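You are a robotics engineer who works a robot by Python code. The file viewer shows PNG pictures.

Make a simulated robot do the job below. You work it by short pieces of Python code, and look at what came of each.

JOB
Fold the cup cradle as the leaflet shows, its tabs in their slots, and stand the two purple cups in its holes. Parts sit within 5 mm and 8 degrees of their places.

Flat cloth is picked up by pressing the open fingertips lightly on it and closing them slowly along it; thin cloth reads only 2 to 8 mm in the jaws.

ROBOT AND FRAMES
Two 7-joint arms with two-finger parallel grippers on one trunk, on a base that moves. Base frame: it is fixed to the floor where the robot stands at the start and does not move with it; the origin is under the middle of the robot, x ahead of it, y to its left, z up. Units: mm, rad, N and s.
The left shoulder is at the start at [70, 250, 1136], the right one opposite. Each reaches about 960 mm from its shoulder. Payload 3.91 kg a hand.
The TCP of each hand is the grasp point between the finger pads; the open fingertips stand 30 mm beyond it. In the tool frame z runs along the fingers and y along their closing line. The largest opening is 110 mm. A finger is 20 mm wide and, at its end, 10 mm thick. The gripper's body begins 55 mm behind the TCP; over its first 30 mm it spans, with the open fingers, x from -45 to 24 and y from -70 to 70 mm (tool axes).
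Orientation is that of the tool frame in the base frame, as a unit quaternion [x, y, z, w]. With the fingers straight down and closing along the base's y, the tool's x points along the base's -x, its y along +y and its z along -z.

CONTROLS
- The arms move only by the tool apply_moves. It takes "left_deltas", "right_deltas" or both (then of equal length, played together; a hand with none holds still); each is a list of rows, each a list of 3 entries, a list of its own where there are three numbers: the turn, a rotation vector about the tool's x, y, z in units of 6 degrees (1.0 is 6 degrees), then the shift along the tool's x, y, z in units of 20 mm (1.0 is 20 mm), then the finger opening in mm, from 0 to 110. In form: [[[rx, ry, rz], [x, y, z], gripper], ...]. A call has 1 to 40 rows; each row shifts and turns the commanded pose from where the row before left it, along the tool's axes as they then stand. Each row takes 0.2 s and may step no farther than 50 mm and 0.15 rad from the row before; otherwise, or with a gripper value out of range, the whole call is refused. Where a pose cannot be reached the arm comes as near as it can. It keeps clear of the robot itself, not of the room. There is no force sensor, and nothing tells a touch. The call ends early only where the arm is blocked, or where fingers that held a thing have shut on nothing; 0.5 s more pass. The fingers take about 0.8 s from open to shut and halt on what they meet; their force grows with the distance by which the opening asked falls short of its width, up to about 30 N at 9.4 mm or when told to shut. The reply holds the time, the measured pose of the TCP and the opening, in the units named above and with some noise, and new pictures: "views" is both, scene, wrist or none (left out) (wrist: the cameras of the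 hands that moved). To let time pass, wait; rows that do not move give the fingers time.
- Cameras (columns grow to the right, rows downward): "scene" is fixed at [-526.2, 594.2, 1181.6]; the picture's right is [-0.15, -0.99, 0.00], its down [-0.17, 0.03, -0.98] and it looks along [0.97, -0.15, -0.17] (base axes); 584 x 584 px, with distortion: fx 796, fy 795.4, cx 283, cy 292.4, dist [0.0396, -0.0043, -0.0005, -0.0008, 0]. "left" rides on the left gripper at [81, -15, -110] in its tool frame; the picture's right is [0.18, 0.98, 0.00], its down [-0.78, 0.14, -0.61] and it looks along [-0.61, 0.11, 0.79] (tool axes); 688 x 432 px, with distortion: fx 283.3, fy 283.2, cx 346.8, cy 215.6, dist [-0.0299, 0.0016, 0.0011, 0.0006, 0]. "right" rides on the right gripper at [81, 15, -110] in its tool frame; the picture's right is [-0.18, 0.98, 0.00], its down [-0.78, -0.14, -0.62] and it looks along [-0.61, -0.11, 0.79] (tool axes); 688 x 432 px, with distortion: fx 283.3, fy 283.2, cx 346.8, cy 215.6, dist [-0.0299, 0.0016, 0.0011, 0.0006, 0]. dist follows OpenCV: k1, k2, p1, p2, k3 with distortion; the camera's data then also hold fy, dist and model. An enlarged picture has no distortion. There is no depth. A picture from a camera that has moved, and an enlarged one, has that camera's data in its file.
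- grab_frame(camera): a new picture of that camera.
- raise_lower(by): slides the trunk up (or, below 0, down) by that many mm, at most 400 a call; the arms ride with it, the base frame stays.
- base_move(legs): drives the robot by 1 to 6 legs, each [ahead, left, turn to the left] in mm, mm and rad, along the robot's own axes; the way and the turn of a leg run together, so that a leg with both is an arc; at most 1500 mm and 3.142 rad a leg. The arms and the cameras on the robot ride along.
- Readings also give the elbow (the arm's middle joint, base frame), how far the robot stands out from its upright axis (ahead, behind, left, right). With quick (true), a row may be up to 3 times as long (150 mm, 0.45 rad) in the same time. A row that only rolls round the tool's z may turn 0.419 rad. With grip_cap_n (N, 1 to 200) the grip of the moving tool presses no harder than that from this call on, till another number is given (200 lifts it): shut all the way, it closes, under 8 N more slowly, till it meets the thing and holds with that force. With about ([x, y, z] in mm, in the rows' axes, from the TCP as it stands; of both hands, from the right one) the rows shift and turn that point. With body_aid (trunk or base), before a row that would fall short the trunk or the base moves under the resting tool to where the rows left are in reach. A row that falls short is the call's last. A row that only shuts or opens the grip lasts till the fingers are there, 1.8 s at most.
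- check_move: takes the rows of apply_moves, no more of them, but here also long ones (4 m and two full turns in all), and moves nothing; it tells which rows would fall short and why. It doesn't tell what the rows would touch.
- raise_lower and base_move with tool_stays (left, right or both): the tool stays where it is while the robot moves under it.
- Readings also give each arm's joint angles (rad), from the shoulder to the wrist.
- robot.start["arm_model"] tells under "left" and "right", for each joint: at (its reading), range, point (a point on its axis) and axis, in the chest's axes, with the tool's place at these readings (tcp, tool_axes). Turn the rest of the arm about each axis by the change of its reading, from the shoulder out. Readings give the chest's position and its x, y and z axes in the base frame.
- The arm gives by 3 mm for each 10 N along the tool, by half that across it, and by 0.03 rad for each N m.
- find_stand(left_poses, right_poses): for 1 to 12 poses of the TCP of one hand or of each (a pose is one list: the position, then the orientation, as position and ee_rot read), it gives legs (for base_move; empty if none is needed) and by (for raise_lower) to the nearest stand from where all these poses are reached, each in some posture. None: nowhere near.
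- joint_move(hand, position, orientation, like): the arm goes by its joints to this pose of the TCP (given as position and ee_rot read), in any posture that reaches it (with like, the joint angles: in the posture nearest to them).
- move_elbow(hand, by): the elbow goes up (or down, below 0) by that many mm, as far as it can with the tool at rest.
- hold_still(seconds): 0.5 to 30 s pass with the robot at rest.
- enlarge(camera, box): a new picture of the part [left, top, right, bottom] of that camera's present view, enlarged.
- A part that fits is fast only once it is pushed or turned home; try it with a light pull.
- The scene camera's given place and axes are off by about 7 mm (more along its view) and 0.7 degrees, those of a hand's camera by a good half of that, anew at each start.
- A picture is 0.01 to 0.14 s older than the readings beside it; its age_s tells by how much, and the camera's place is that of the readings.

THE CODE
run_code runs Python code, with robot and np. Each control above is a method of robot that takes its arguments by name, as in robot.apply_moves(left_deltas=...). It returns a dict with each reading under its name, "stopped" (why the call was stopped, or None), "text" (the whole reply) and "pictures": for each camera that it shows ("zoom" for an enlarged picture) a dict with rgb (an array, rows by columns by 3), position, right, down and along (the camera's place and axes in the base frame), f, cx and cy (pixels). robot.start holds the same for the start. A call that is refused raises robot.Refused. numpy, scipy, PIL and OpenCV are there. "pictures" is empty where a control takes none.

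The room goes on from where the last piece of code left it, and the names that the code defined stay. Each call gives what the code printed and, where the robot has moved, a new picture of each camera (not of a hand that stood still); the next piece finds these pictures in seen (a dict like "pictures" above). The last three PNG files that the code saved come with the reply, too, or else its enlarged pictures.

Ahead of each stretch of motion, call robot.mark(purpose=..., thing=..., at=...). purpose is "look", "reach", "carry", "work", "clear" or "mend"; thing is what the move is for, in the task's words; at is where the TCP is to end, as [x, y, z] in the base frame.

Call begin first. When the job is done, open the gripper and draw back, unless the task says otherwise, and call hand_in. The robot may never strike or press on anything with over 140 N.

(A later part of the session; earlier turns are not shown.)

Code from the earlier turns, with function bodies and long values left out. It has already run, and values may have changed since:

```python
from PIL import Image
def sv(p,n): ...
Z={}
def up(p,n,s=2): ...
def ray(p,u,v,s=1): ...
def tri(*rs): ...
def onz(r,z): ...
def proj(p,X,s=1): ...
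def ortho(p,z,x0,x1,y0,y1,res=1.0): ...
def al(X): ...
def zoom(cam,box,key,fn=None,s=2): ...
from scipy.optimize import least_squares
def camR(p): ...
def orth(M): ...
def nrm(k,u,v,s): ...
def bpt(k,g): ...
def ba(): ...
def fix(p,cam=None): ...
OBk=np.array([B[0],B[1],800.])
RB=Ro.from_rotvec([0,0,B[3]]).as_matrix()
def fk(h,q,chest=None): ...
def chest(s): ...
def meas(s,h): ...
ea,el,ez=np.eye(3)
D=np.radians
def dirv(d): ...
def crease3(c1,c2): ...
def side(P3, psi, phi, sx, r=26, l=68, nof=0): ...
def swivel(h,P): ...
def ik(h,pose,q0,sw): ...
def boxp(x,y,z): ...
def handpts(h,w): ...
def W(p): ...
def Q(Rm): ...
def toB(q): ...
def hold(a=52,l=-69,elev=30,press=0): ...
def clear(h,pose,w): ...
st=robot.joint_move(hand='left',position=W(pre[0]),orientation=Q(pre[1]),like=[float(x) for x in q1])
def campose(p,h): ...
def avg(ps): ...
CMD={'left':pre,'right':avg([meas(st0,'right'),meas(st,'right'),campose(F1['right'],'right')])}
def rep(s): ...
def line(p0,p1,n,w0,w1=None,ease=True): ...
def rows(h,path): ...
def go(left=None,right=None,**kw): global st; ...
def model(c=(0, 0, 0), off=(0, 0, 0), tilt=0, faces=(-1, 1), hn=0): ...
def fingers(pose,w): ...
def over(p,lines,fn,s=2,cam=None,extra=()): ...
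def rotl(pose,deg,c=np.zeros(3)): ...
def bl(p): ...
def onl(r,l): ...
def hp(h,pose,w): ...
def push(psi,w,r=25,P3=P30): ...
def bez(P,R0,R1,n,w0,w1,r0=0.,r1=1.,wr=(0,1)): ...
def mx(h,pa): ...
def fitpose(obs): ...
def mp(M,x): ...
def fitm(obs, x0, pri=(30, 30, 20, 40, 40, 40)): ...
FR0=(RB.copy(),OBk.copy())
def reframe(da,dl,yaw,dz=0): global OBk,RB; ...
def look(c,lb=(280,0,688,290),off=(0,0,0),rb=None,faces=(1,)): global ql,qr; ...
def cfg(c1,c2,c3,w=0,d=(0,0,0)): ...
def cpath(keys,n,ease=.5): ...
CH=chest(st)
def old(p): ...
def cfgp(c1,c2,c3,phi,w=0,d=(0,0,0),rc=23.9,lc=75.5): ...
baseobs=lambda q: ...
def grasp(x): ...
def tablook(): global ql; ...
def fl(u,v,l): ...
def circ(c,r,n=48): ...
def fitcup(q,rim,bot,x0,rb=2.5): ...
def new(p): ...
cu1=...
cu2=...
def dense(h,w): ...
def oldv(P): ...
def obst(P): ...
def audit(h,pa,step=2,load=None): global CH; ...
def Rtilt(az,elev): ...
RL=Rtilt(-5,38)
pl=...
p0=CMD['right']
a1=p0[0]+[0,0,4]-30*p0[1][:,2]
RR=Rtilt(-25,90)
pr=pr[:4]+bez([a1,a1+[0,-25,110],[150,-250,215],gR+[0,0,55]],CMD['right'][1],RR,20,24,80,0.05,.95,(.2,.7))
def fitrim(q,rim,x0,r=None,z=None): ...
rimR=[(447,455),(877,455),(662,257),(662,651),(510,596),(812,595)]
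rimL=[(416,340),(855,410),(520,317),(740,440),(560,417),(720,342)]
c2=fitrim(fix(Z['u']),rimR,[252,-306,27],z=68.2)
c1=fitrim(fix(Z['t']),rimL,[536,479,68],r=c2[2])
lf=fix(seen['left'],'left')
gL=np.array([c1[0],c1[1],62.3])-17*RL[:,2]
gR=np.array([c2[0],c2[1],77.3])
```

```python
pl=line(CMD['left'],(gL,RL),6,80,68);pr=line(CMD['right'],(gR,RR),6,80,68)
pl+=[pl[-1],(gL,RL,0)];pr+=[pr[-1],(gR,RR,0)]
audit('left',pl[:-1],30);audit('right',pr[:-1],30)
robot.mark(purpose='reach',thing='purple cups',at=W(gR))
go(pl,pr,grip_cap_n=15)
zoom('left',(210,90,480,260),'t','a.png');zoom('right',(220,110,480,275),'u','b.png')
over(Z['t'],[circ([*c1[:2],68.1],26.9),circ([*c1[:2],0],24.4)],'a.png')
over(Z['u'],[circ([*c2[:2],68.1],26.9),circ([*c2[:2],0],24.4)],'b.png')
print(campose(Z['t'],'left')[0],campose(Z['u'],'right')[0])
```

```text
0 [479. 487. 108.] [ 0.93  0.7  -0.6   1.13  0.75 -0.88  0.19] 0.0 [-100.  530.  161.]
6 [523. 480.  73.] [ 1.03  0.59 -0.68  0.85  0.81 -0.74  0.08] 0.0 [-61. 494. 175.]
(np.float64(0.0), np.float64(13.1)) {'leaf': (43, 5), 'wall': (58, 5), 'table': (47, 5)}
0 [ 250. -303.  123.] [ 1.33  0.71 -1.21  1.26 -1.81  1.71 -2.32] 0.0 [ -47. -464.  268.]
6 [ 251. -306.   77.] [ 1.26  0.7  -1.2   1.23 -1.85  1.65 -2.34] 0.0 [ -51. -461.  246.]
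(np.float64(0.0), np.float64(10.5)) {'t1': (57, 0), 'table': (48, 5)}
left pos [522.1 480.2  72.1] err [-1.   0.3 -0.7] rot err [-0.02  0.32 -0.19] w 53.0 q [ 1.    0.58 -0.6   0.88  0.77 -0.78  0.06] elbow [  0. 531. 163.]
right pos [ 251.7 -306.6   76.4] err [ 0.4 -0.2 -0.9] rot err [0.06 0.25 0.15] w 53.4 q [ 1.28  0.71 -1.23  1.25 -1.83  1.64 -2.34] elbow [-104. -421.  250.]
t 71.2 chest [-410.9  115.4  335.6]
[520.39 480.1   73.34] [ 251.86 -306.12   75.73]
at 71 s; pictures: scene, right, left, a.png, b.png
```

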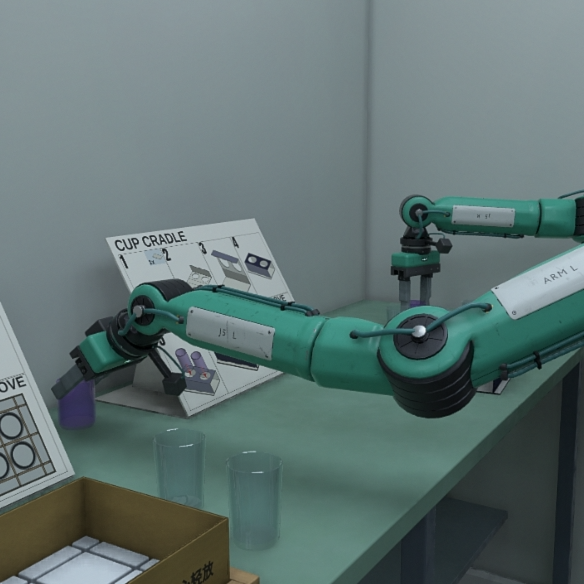

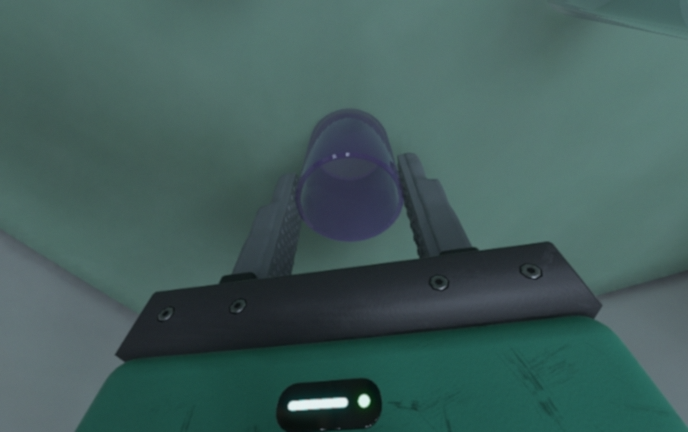

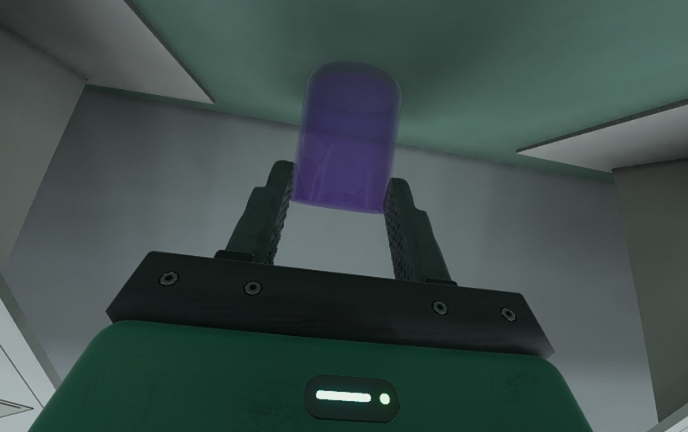

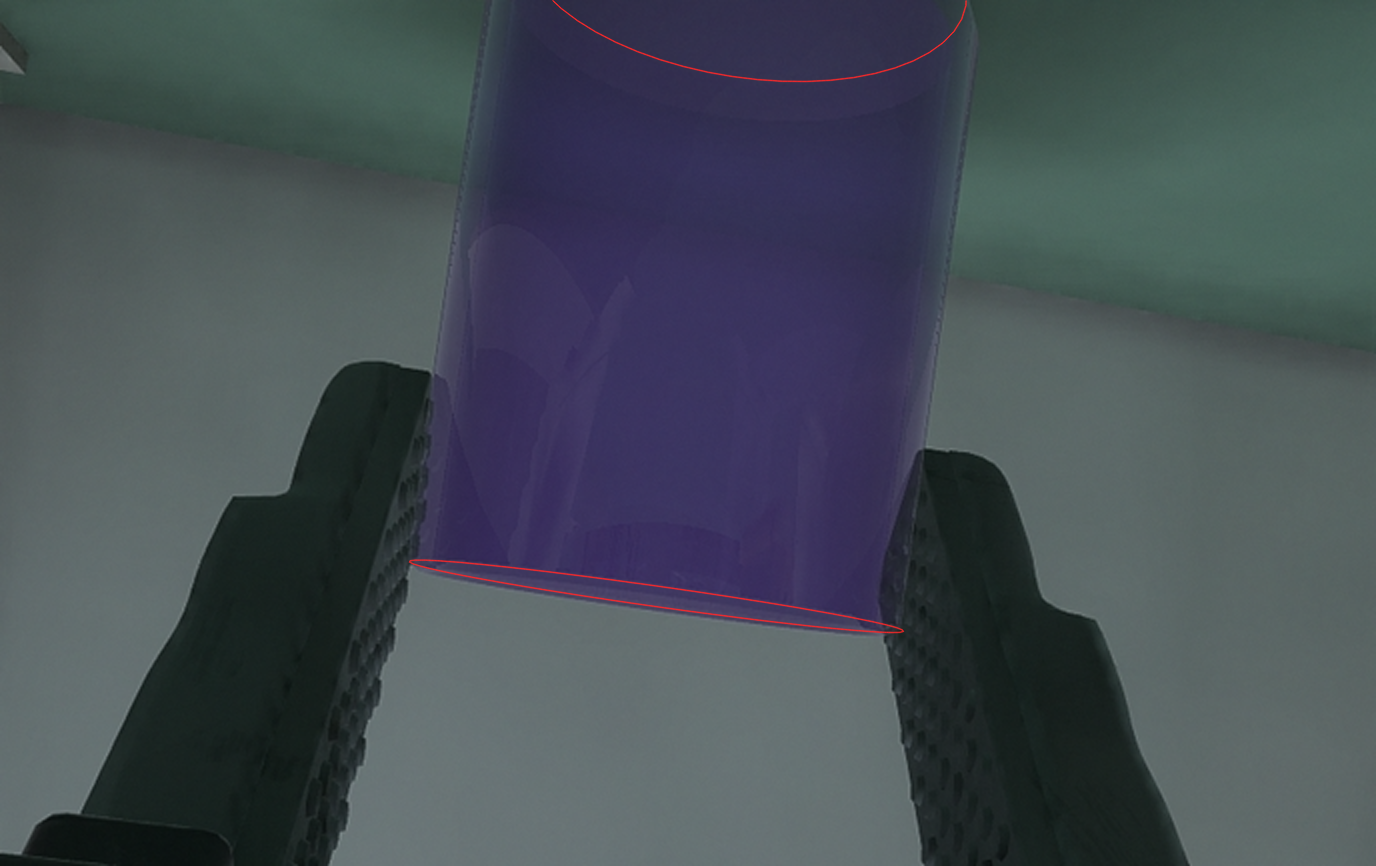

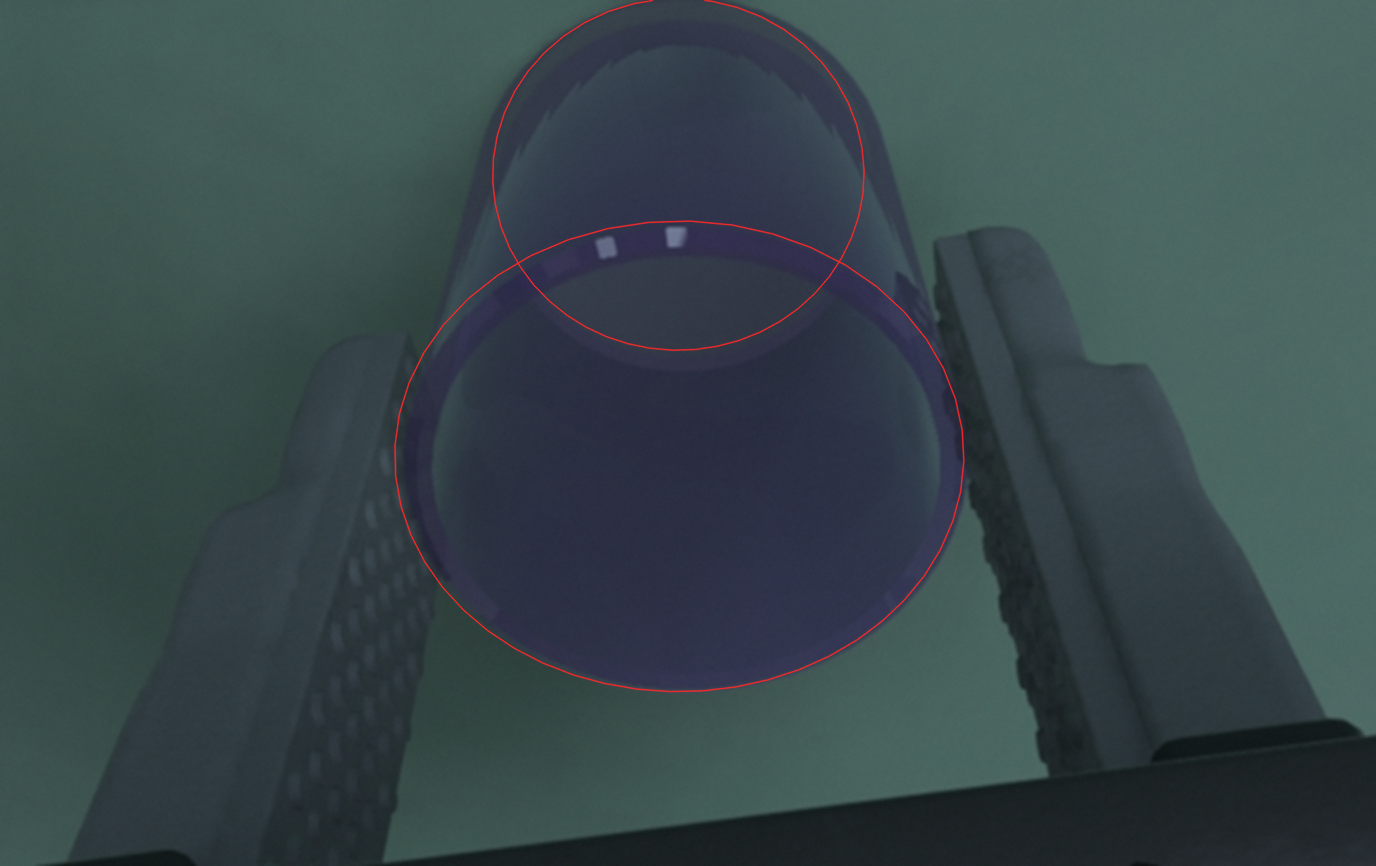

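```python
IN={'right':RR.T@np.array([-.5,0.1,-76.0]),'left':RL.T@(np.array([15*np.cos(D(5)),-15*np.sin(D(5)),-72.8]))}
def cuppts(h,Rm): return np.vstack([circ([0,0,z],27,16) for z in(0,34,68)])@Rm+IN[h]
def at(h,c,Rm): return (np.array(c,float)-Rm@IN[h],Rm)
RL2=Rtilt(-75,38); RR2=Rtilt(-10,90)
tL=at('left',[58,130,60],RL2); tR=at('right',[54.6,-42,56],RR2)
pl=bez([gL,gL+[-60,8,70],new([200,470,160]),tL[0]],RL,RL2,21,0,0,.15,1)
pr=bez([gR,gR+[0,0,170],gR+[-40,50,170],tR[0]+[25,-35,110],tR[0]],RR,RR2,21,0,0,.2,.9)
audit('left',pl,4,cuppts('left',RL));audit('right',pr,4,cuppts('right',RR))
print(robot.check_move(left_deltas=rows('left',pl),right_deltas=rows('right',pr))['text'])
```

```text
0 [516. 481.  80.] [ 0.99  0.59 -0.6   0.9   0.76 -0.79  0.08] 0.0 [-68. 495. 165.]
4 [434. 473. 122.] [ 0.79  0.73 -0.44  1.34  0.78 -0.99  0.11] 0.0 [-132.  542.  136.]
8 [303. 415. 143.] [ 0.49  0.81 -0.22  1.81  0.94 -1.14  0.03] 0.0 [-212.  569.  101.]
12 [181. 311. 144.] [ 0.33  0.79 -0.19  2.15  1.03 -1.22 -0.02] 0.0 [-249.  563.   76.]
16 [ 95. 206. 137.] [ 0.39  0.73 -0.4   2.31  1.06 -1.24 -0.04] 0.0 [-229.  542.   63.]
20 [ 54. 144. 133.] [ 0.48  0.67 -0.57  2.31  1.13 -1.24 -0.13] 0.0 [-197.  522.   61.]
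(np.float64(0.079), np.float64(40.6)) {'leaf': (45, 0), 'wall': (55, 0), 'table': (8, 0)}
0 [ 251. -306.   85.] [ 1.29  0.71 -1.23  1.24 -1.82  1.64 -2.34] 0.0 [ -50. -464.  255.]
4 [ 246. -300.  154.] [ 1.4   0.72 -1.25  1.28 -1.76  1.73 -2.31] 0.0 [ -46. -469.  289.]
8 [ 200. -239.  224.] [ 1.49  0.74 -1.25  1.51 -1.65  1.84 -2.16] 0.0 [ -49. -475.  318.]
12 [ 129. -143.  219.] [ 1.46  0.71 -1.23  1.8  -1.6   1.85 -1.91] 0.0 [ -40. -464.  307.]
16 [ 74. -69. 176.] [ 1.38  0.62 -1.26  1.98 -1.64  1.82 -1.73] 0.0 [ -25. -436.  278.]
20 [ 55. -42. 132.] [ 1.31  0.58 -1.31  2.03 -1.72  1.77 -1.69] 0.0 [ -22. -423.  252.]
(np.float64(0.02), np.float64(30.4)) {'t1': (61, 7), 't2': (63, 6), 'table': (10, 0)}
every row is in reach
at 71 s; pictures: scene
```

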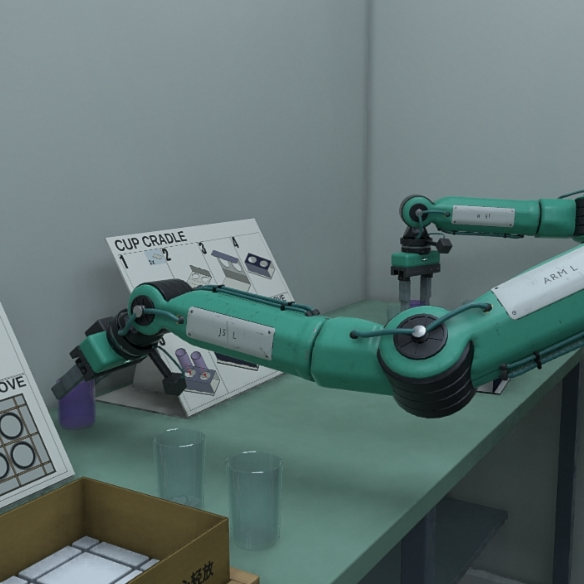

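```python
robot.mark(purpose='carry',thing='purple cups',at=W(tR[0]))
go(pl,pr)
def cupl(h,p):
    pm=campose(p,h); b=pm[0]+pm[1]@IN[h]; return [circ(b,24.4),circ(b+[0,0,68.1],26.9)],b
zoom('left',(210,0,500,230),'t','a.png');zoom('right',(220,50,490,245),'u','b.png')
ml=model((91.5,88.5,90),faces=(-1,))
over(Z['t'],ml,'a.png',extra=cupl('left',Z['t'])[0]);over(Z['u'],ml,'b.png',extra=cupl('right',Z['u'])[0])
print(cupl('left',Z['t'])[1],cupl('right',Z['u'])[1])
zoom('scene',[400,280,540,420],'s','c.png');over(Z['s'],ml,'c.png',extra=cupl('right',Z['u'])[0]+cupl('left',Z['t'])[0])
```

```text
STOPPED stopped in row 5 (left hand): the held thing left the tool; the commanded pose is now the measured one
left pos [448.6 475.9 116.2] err [394.5 331.5 -16.6] rot err [-0.    0.12 66.48] w 33.2 q [ 0.86  0.77 -0.58  1.29  0.79 -0.92  0.2 ] elbow [-54. 598. 153.]
right pos [ 247.2 -301.5  138.7] err [ 192.1 -259.5    6.7] rot err [  0.03  -0.16 -14.97] w 33.5 q [ 1.36  0.72 -1.21  1.29 -1.79  1.73 -2.31] elbow [-103. -427.  274.]
t 72.7 chest [-412.4  115.2  332.8]
[463.93 475.74  43.36] [ 246.6  -302.61   63.21]
at 74 s; pictures: scene, right, left, a.png, b.png, c.png
```

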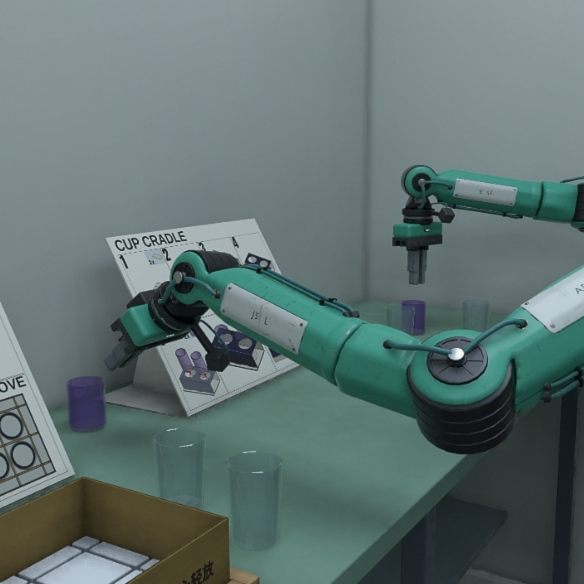

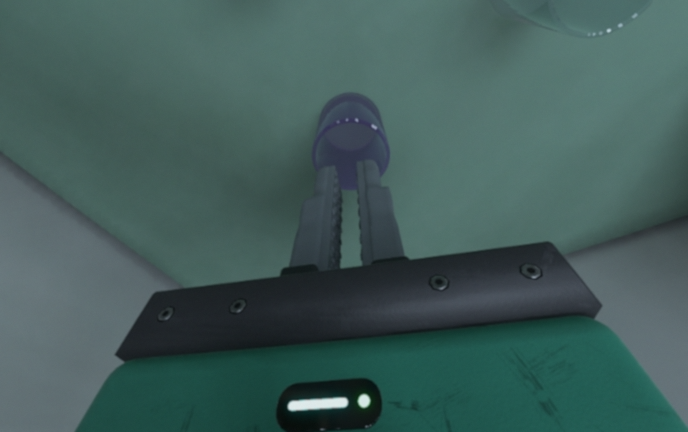

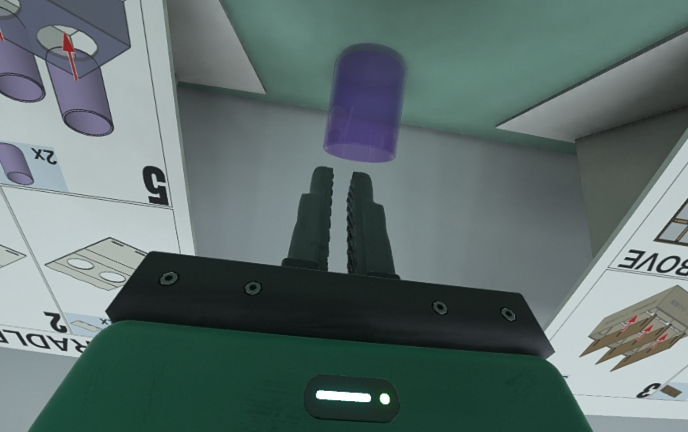

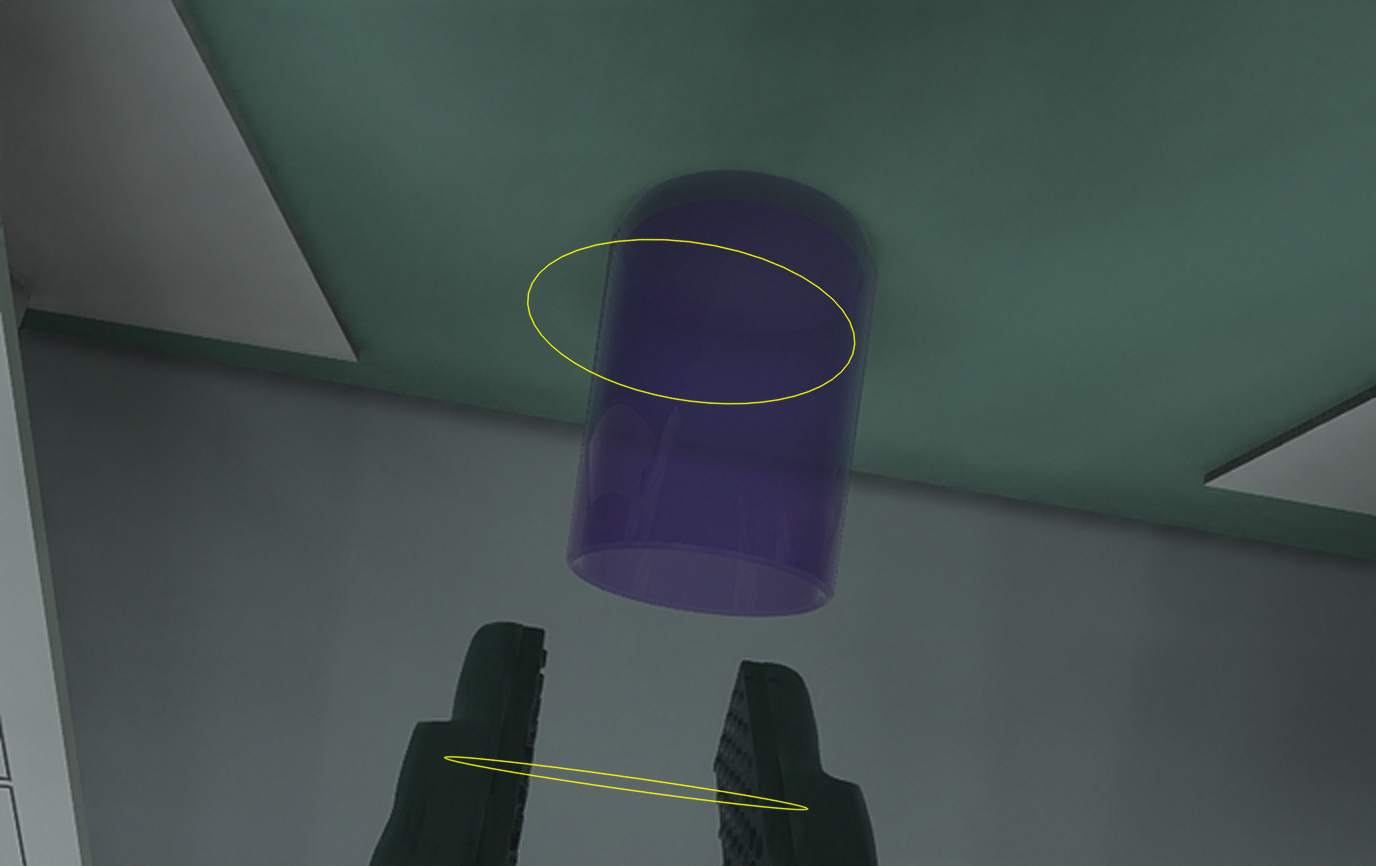

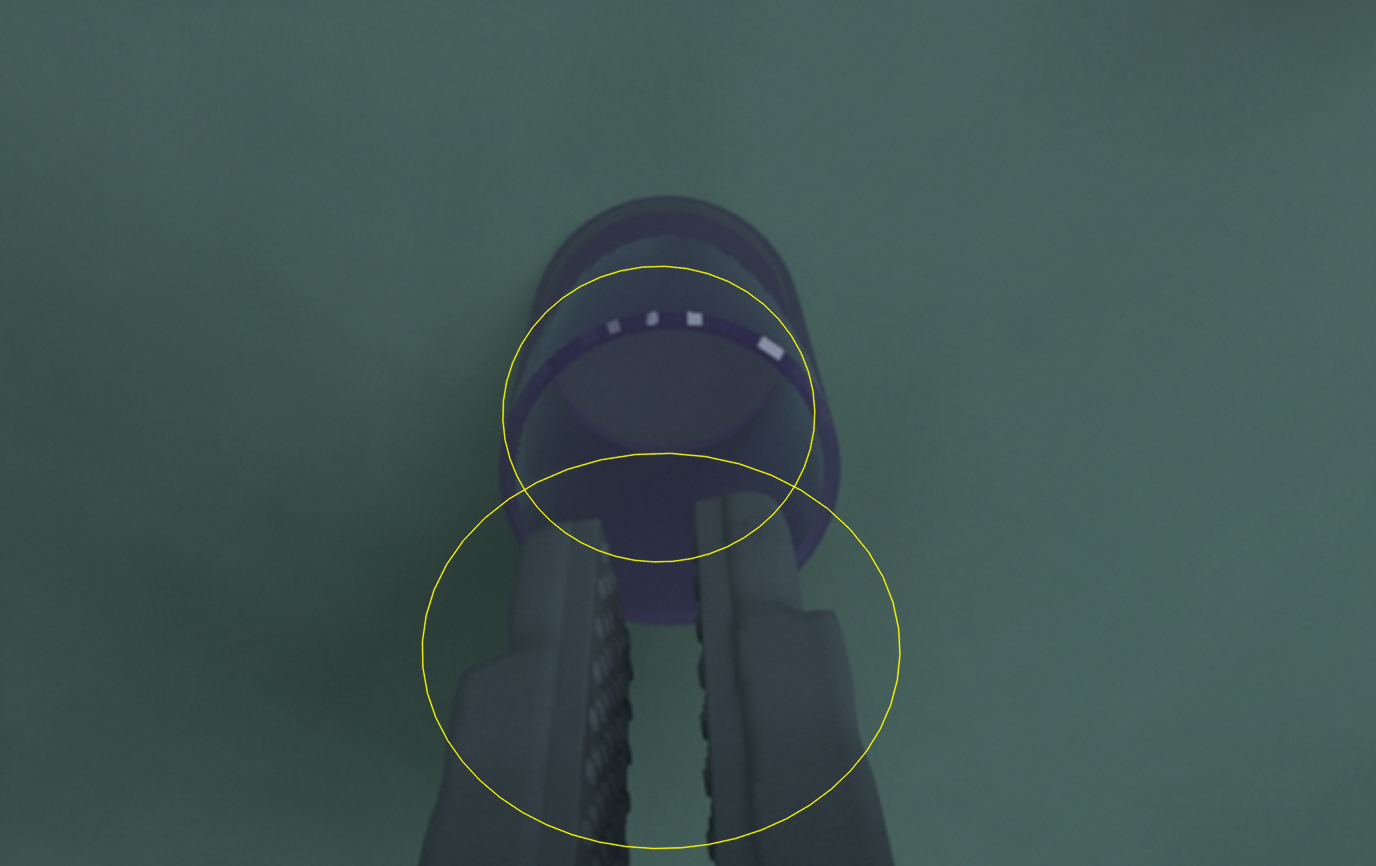

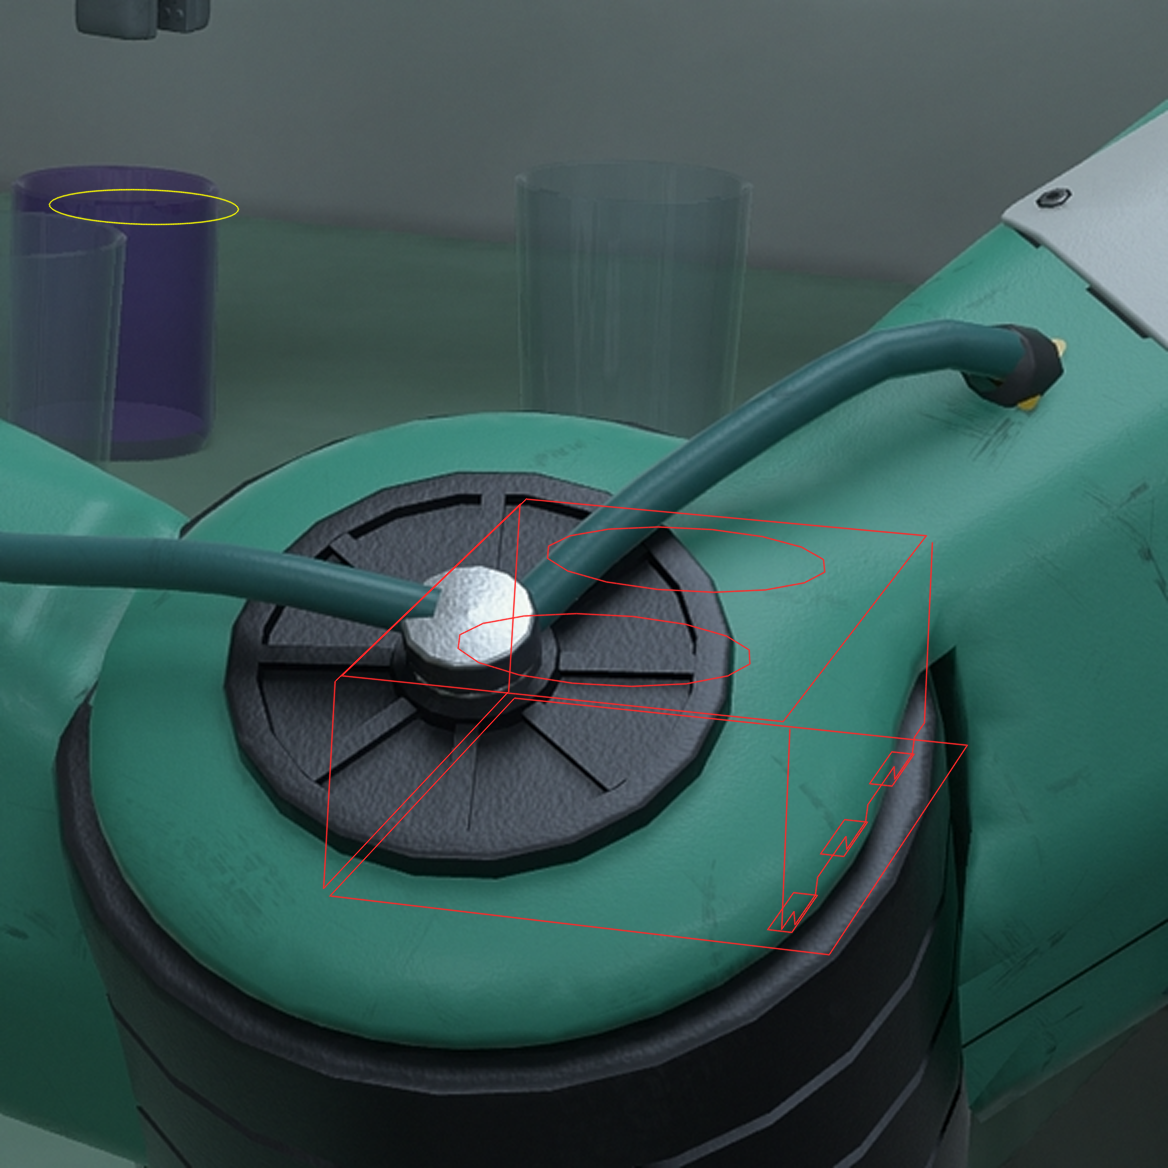

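```python
print(st['text'])
for h,k in(('left','t'),('right','u')): CMD[h]=avg([meas(st,h),campose(Z[k],h)]); print(meas(st,h)[0],campose(Z[k],h)[0])
c2b=fitrim(fix(Z['u']),[(499,470),(841,465),(668,311),(665,626),(800,570),(520,540)],[252,-306,27],z=68.2)
c1b=fitrim(fix(Z['t']),[(566,560),(834,595),(650,542),(750,617),(640,603),(760,555)],[516,479,68],r=26.9)
print(onz(ray(fix(Z['t']),728,169,2),0))
zoom('scene',[30,340,140,450],'s','a.png');over(Z['s'],[circ([*c1b[:2],68.1],26.9),circ([*c1b[:2],0],24.4)],'a.png')
zoom('scene',[380,270,490,380],'s','b.png')
```

```text
t: 72.7
left_position: [583.8, 651.0, 917.0]
left_ee_rot: [-0.367, 0.821, 0.178, 0.4]
left_grip_width: 33.2
left_joint angles: [0.864, 0.768, -0.578, 1.295, 0.794, -0.923, 0.202]
left_elbow: [205.0, 298.3, 954.0]
right_position: [1122.5, 55.4, 939.5]
right_ee_rot: [-0.273, 0.962, 0.001, 0.001]
right_grip_width: 33.5
right_joint angles: [1.36, 0.724, -1.206, 1.288, -1.791, 1.731, -2.309]
right_elbow: [1034.9, -306.0, 1074.7]
left joints allow a turn about the tool's z of: [3.491, -4.887]
right joints allow a turn about the tool's z of: [5.411, -0.698]
trunk travel left (down, up): [-570.0, 370.0]
robot x, y, heading: [409.5, -272.9, 0.87]
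stands out: [848.0, 290.0, 603.0, 582.0]
chest position: [411.8, -266.6, 1133.6]
chest axes: [[0.645, 0.7641, -0.0045], [-0.7642, 0.645, -0.0003], [0.0027, 0.0037, 1.0]]
stopped in row 5 (left hand): the held thing left the tool; the commanded pose is now the measured one
[448.63 475.94 116.2 ] [449.23 478.08 116.18]
[ 247.25 -301.47  138.7 ] [ 247.2  -302.72  139.21]
[ 253.58 -305.23   26.75] [ 1.  -0.5  0.1  0.8  0.2 -1.6]
[515.73 480.88  68.12] [-0.8 -1.   0.4  1.   2.4  2.7]
[492.23 476.37   0.  ]
at 74 s; pictures: a.png, b.png
```

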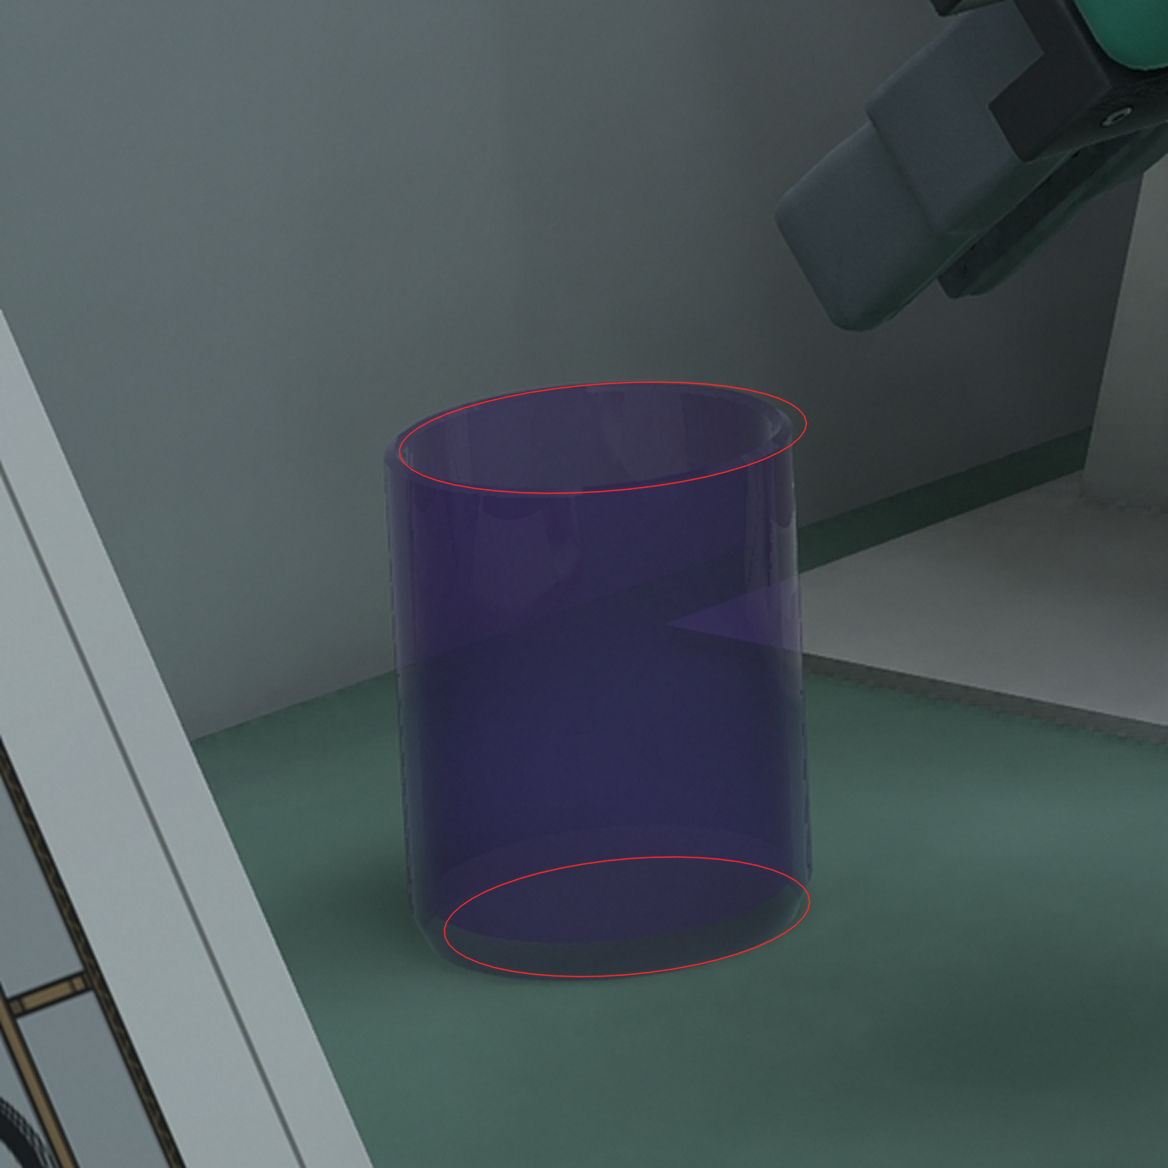

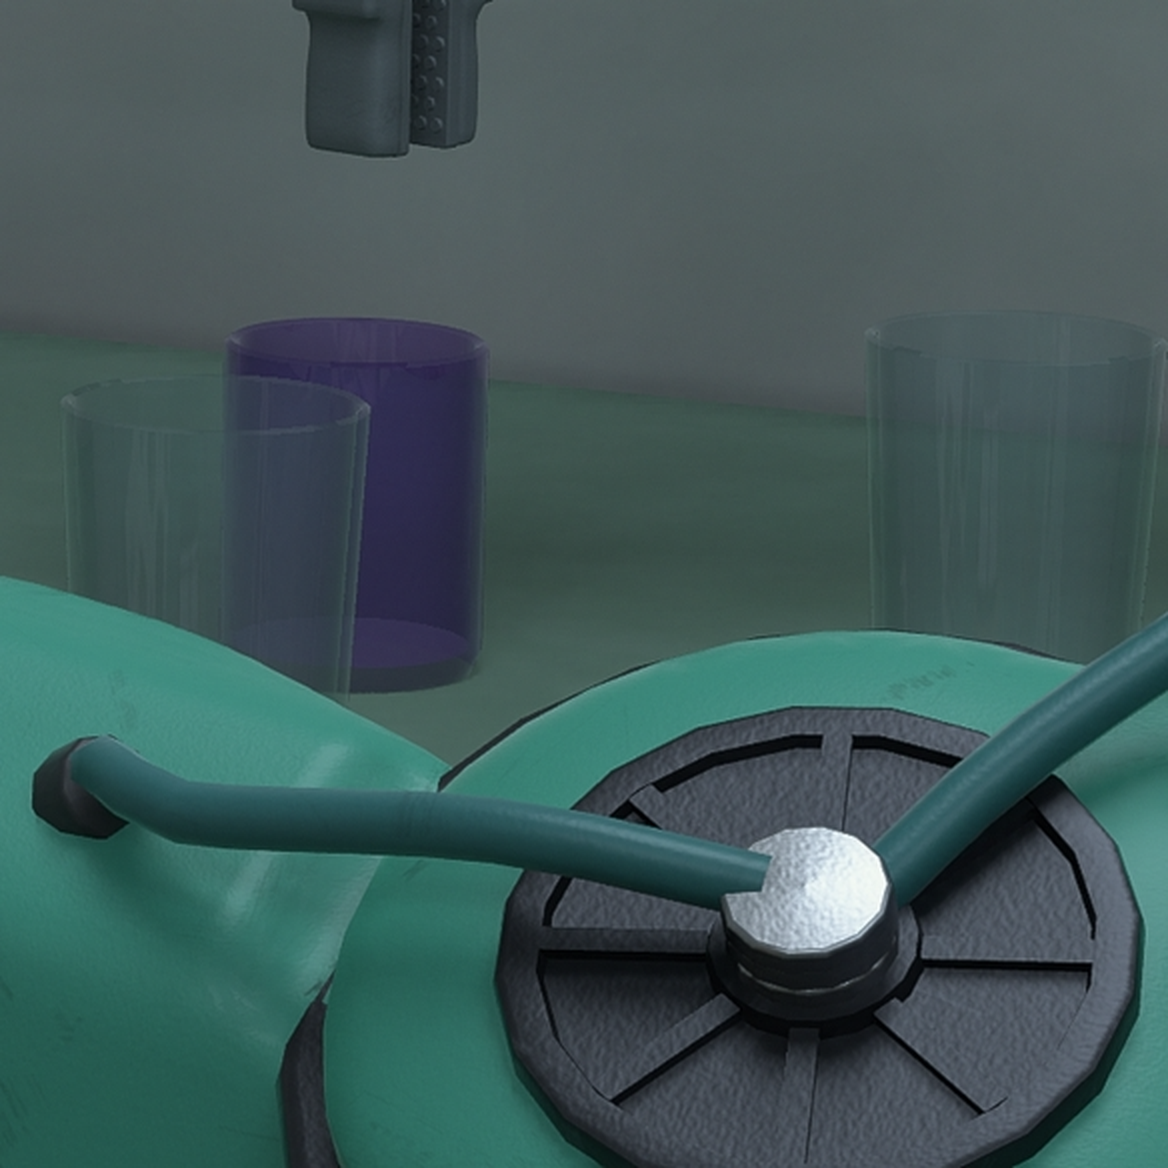

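```python
gL=np.array([517.0,480.0,61.5])-16*RL[:,2]; gR=np.array([253.4,-305.0,76.0])
pl=[(*CMD['left'],74)]+line(CMD['left'],(gL,RL),6,74,68);pr=[(*CMD['right'],74)]+bez([CMD['right'][0],gR+[0,0,35],gR],CMD['right'][1],RR,6,74,68)
pl+=[pl[-1]]+[(gL+[0,0,d],RL,0) for d in(0,0,1,3.5,7,10)];pr+=[pr[-1]]+[(gR+[0,0,d],RR,0) for d in(0,0,1,3.5,7,10)]
robot.mark(purpose='mend',thing='purple cups',at=W(gR))
go(pl,pr,grip_cap_n=200)
zoom('left',(205,45,495,230),'t','a.png');zoom('right',(220,90,480,255),'u','b.png')
over(Z['t'],[circ([517,480,78.1],26.9),circ([517,480,10],24.4)],'a.png')
over(Z['u'],[circ([253.4,-305,78.1],26.9),circ([253.4,-305,10],24.4)],'b.png')
print(campose(Z['t'],'left')[0],campose(Z['u'],'right')[0])
zoom('scene',[30,330,140,440],'s','c.png');zoom('scene',[380,260,490,370],'s2','c.png');Image.fromarray(np.hstack([Z['s']['rgb'],Z['s2']['rgb']])).save('c.png')
```

```text
left pos [504.6 480.6  80.5] err [ 0.2 -0.5 -0.9] rot err [ 0.32 -0.12  0.1 ] w 52.1 q [ 0.95  0.63 -0.6   1.    0.73 -0.82  0.14] elbow [-13. 552. 158.]
right pos [ 254.6 -306.    86.4] err [ 1.2 -1.   0.4] rot err [ 0.41 -0.05  0.03] w 52.8 q [ 1.3   0.71 -1.23  1.24 -1.82  1.65 -2.34] elbow [-101. -422.  256.]
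t 77.8 chest [-412.2  115.1  332.8]
[504.18 481.    80.91] [ 254.73 -306.33   86.96]
at 78 s; pictures: scene, right, left, a.png, b.png, c.png
```

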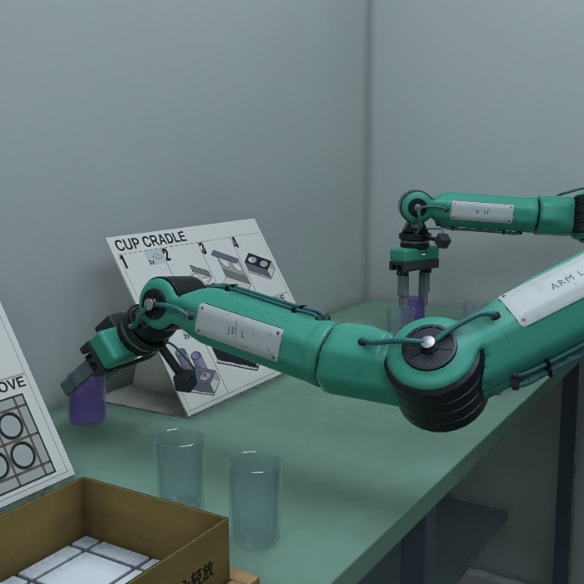

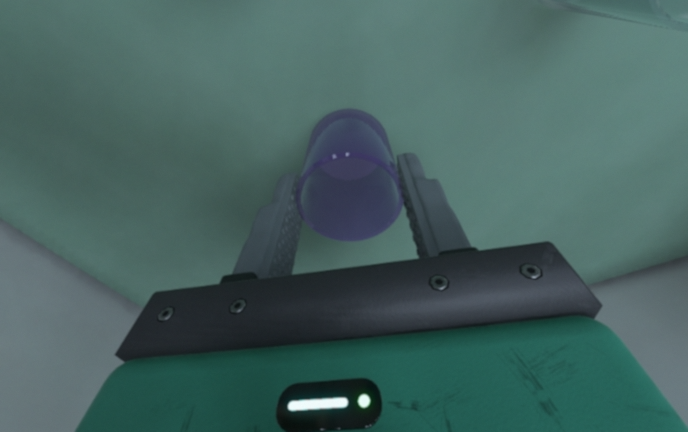

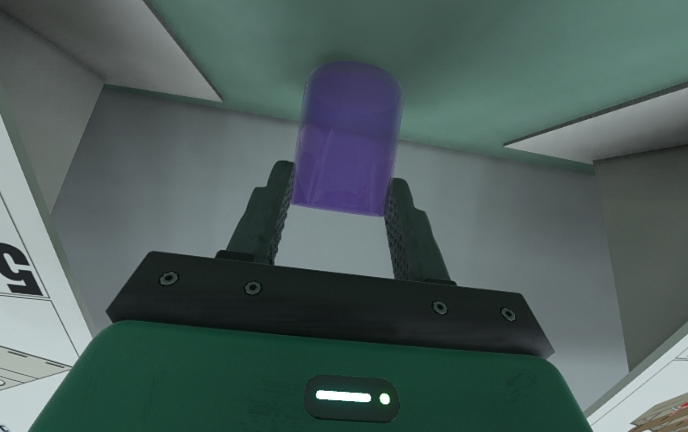

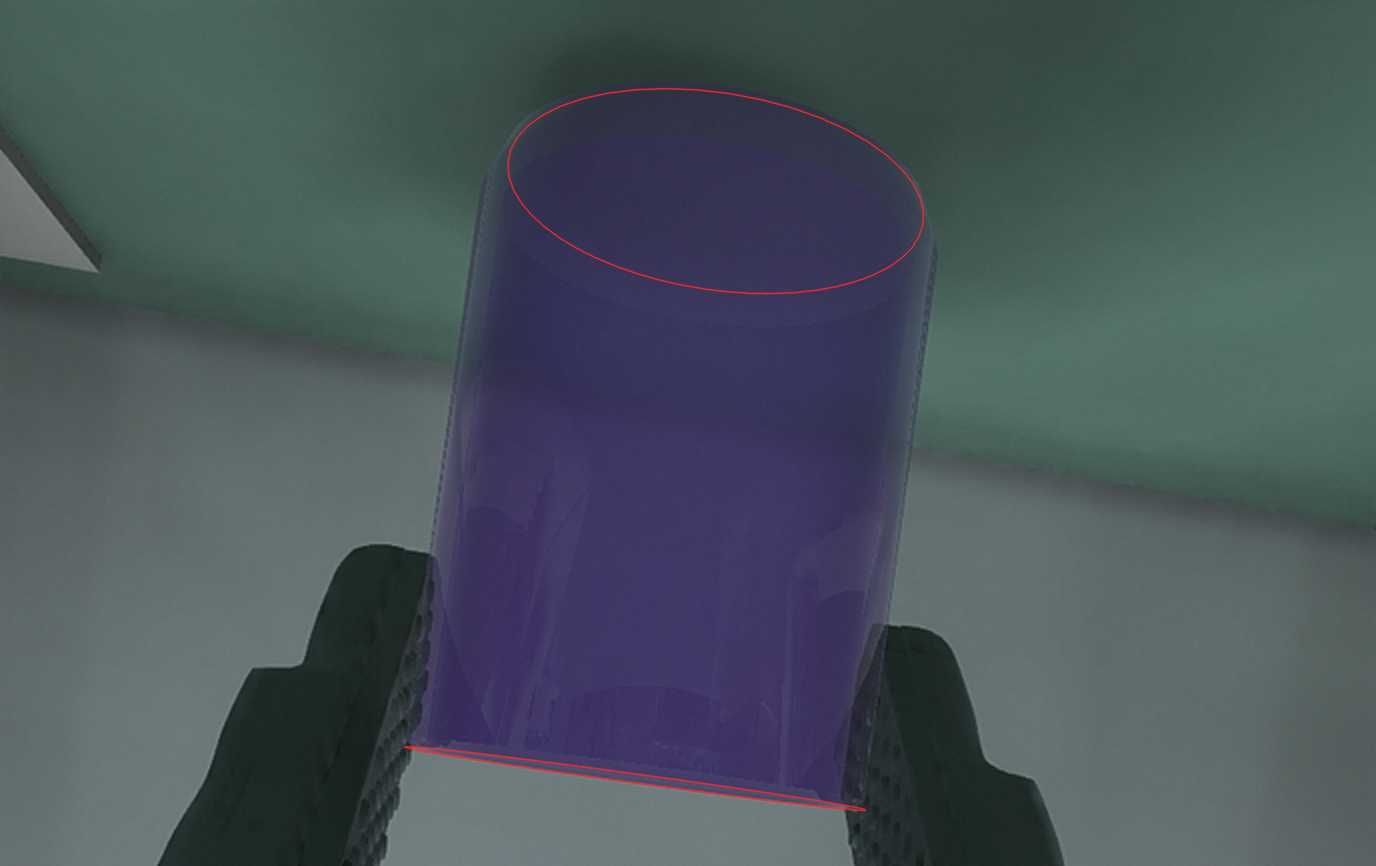

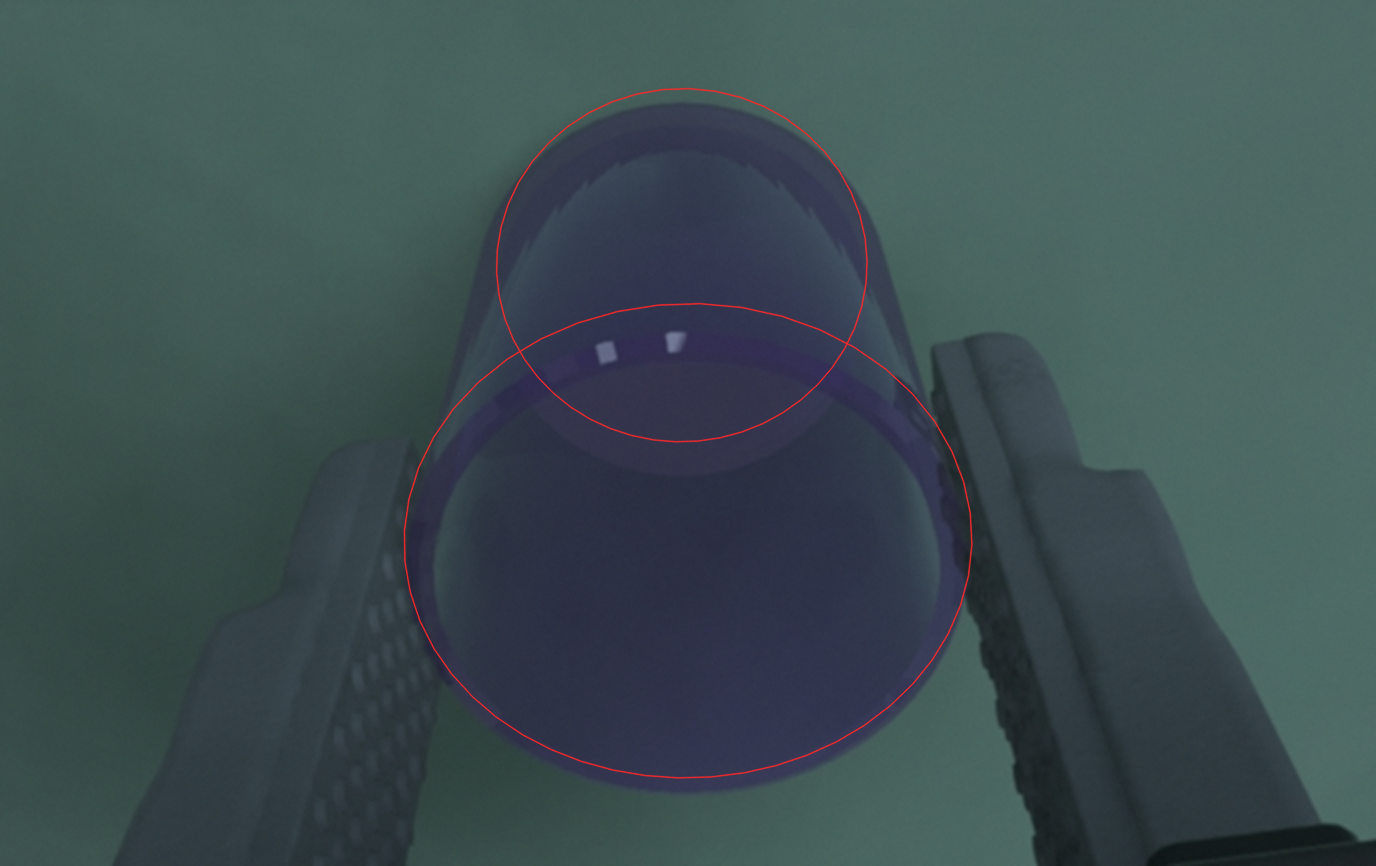

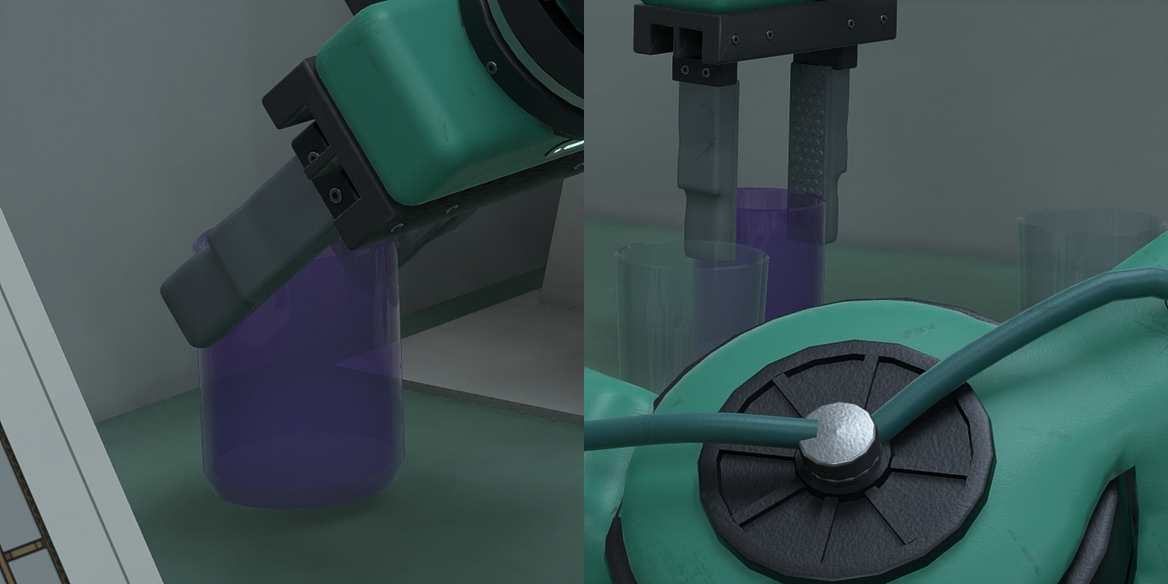

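```python
IN={'right':RR.T@np.array([-.2,0.1,-76.2]),'left':RL.T@(np.array([12.7*np.cos(D(5)),-12.7*np.sin(D(5)),-71.2]))}
tL=at('left',[58,130,60],RL2); tR=at('right',[54.0,-41.5,56],RR2)
sL=CMD['left'][0];sR=CMD['right'][0]
pl=bez([sL,sL+[-55,8,60],new([200,470,155]),tL[0]],RL,RL2,28,0,0,.15,1)
pr=bez([sR,sR+[0,0,140],sR+[-40,50,145],tR[0]+[25,-35,100],tR[0]],RR,RR2,28,0,0,.2,.9)
audit('left',pl,40,cuppts('left',RL));audit('right',pr,40,cuppts('right',RR))
robot.mark(purpose='carry',thing='purple cups',at=W(tR[0]))
go(pl,pr)
def cuplook(lb=(210,0,500,230),rb=(220,50,490,245),off=(0,0,0)):
    zoom('left',lb,'t','a.png');zoom('right',rb,'u','b.png')
    ml=model((91.5,88.5,90),off,faces=(-1,))
    over(Z['t'],ml,'a.png',extra=cupl('left',Z['t'])[0]);over(Z['u'],ml,'b.png',extra=cupl('right',Z['u'])[0])
    print(cupl('left',Z['t'])[1],cupl('right',Z['u'])[1])
cuplook()
zoom('scene',[400,280,540,420],'s','c.png')
```

```text
0 [499. 482.  86.] [ 0.96  0.63 -0.6   1.    0.75 -0.83  0.13] 0.0 [-83. 509. 159.]
27 [ 55. 142. 131.] [ 0.51  0.69 -0.6   2.31  1.13 -1.21 -0.11] 0.0 [-193.  527.   67.]
(np.float64(0.059), np.float64(29.5)) {'leaf': (49, 0), 'table': (16, 0)}
0 [ 253. -305.   91.] [ 1.31  0.7  -1.23  1.23 -1.82  1.65 -2.34] 0.0 [ -48. -461.  256.]
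27 [ 54. -42. 132.] [ 1.31  0.58 -1.3   2.03 -1.71  1.78 -1.68] 0.0 [ -22. -422.  250.]
(np.float64(0.015), np.float64(21.6)) {'t1': (49, 10), 't2': (59, 10), 'table': (16, 0)}
left pos [ 56.8 142.7 129.9] err [ 2.1  0.4 -1.3] rot err [ 0.25 -0.03  0.22] w 52.1 q [ 0.64  0.81 -0.78  2.31  1.15 -1.07 -0.03] elbow [-100.  612.  112.]
right pos [ 54.3 -41.6 131.7] err [ 0.1 -0.  -0.5] rot err [ 0.13  0.19 -0.13] w 52.8 q [ 1.39  0.6  -1.38  2.04 -1.67  1.71 -1.67] elbow [ -68. -389.  274.]
t 84.0 chest [-413.2  115.1  331.9]
[ 59.68 130.51  58.84] [ 53.76 -41.91  56.47]
at 84 s; pictures: scene, right, left, a.png, b.png, c.png
```

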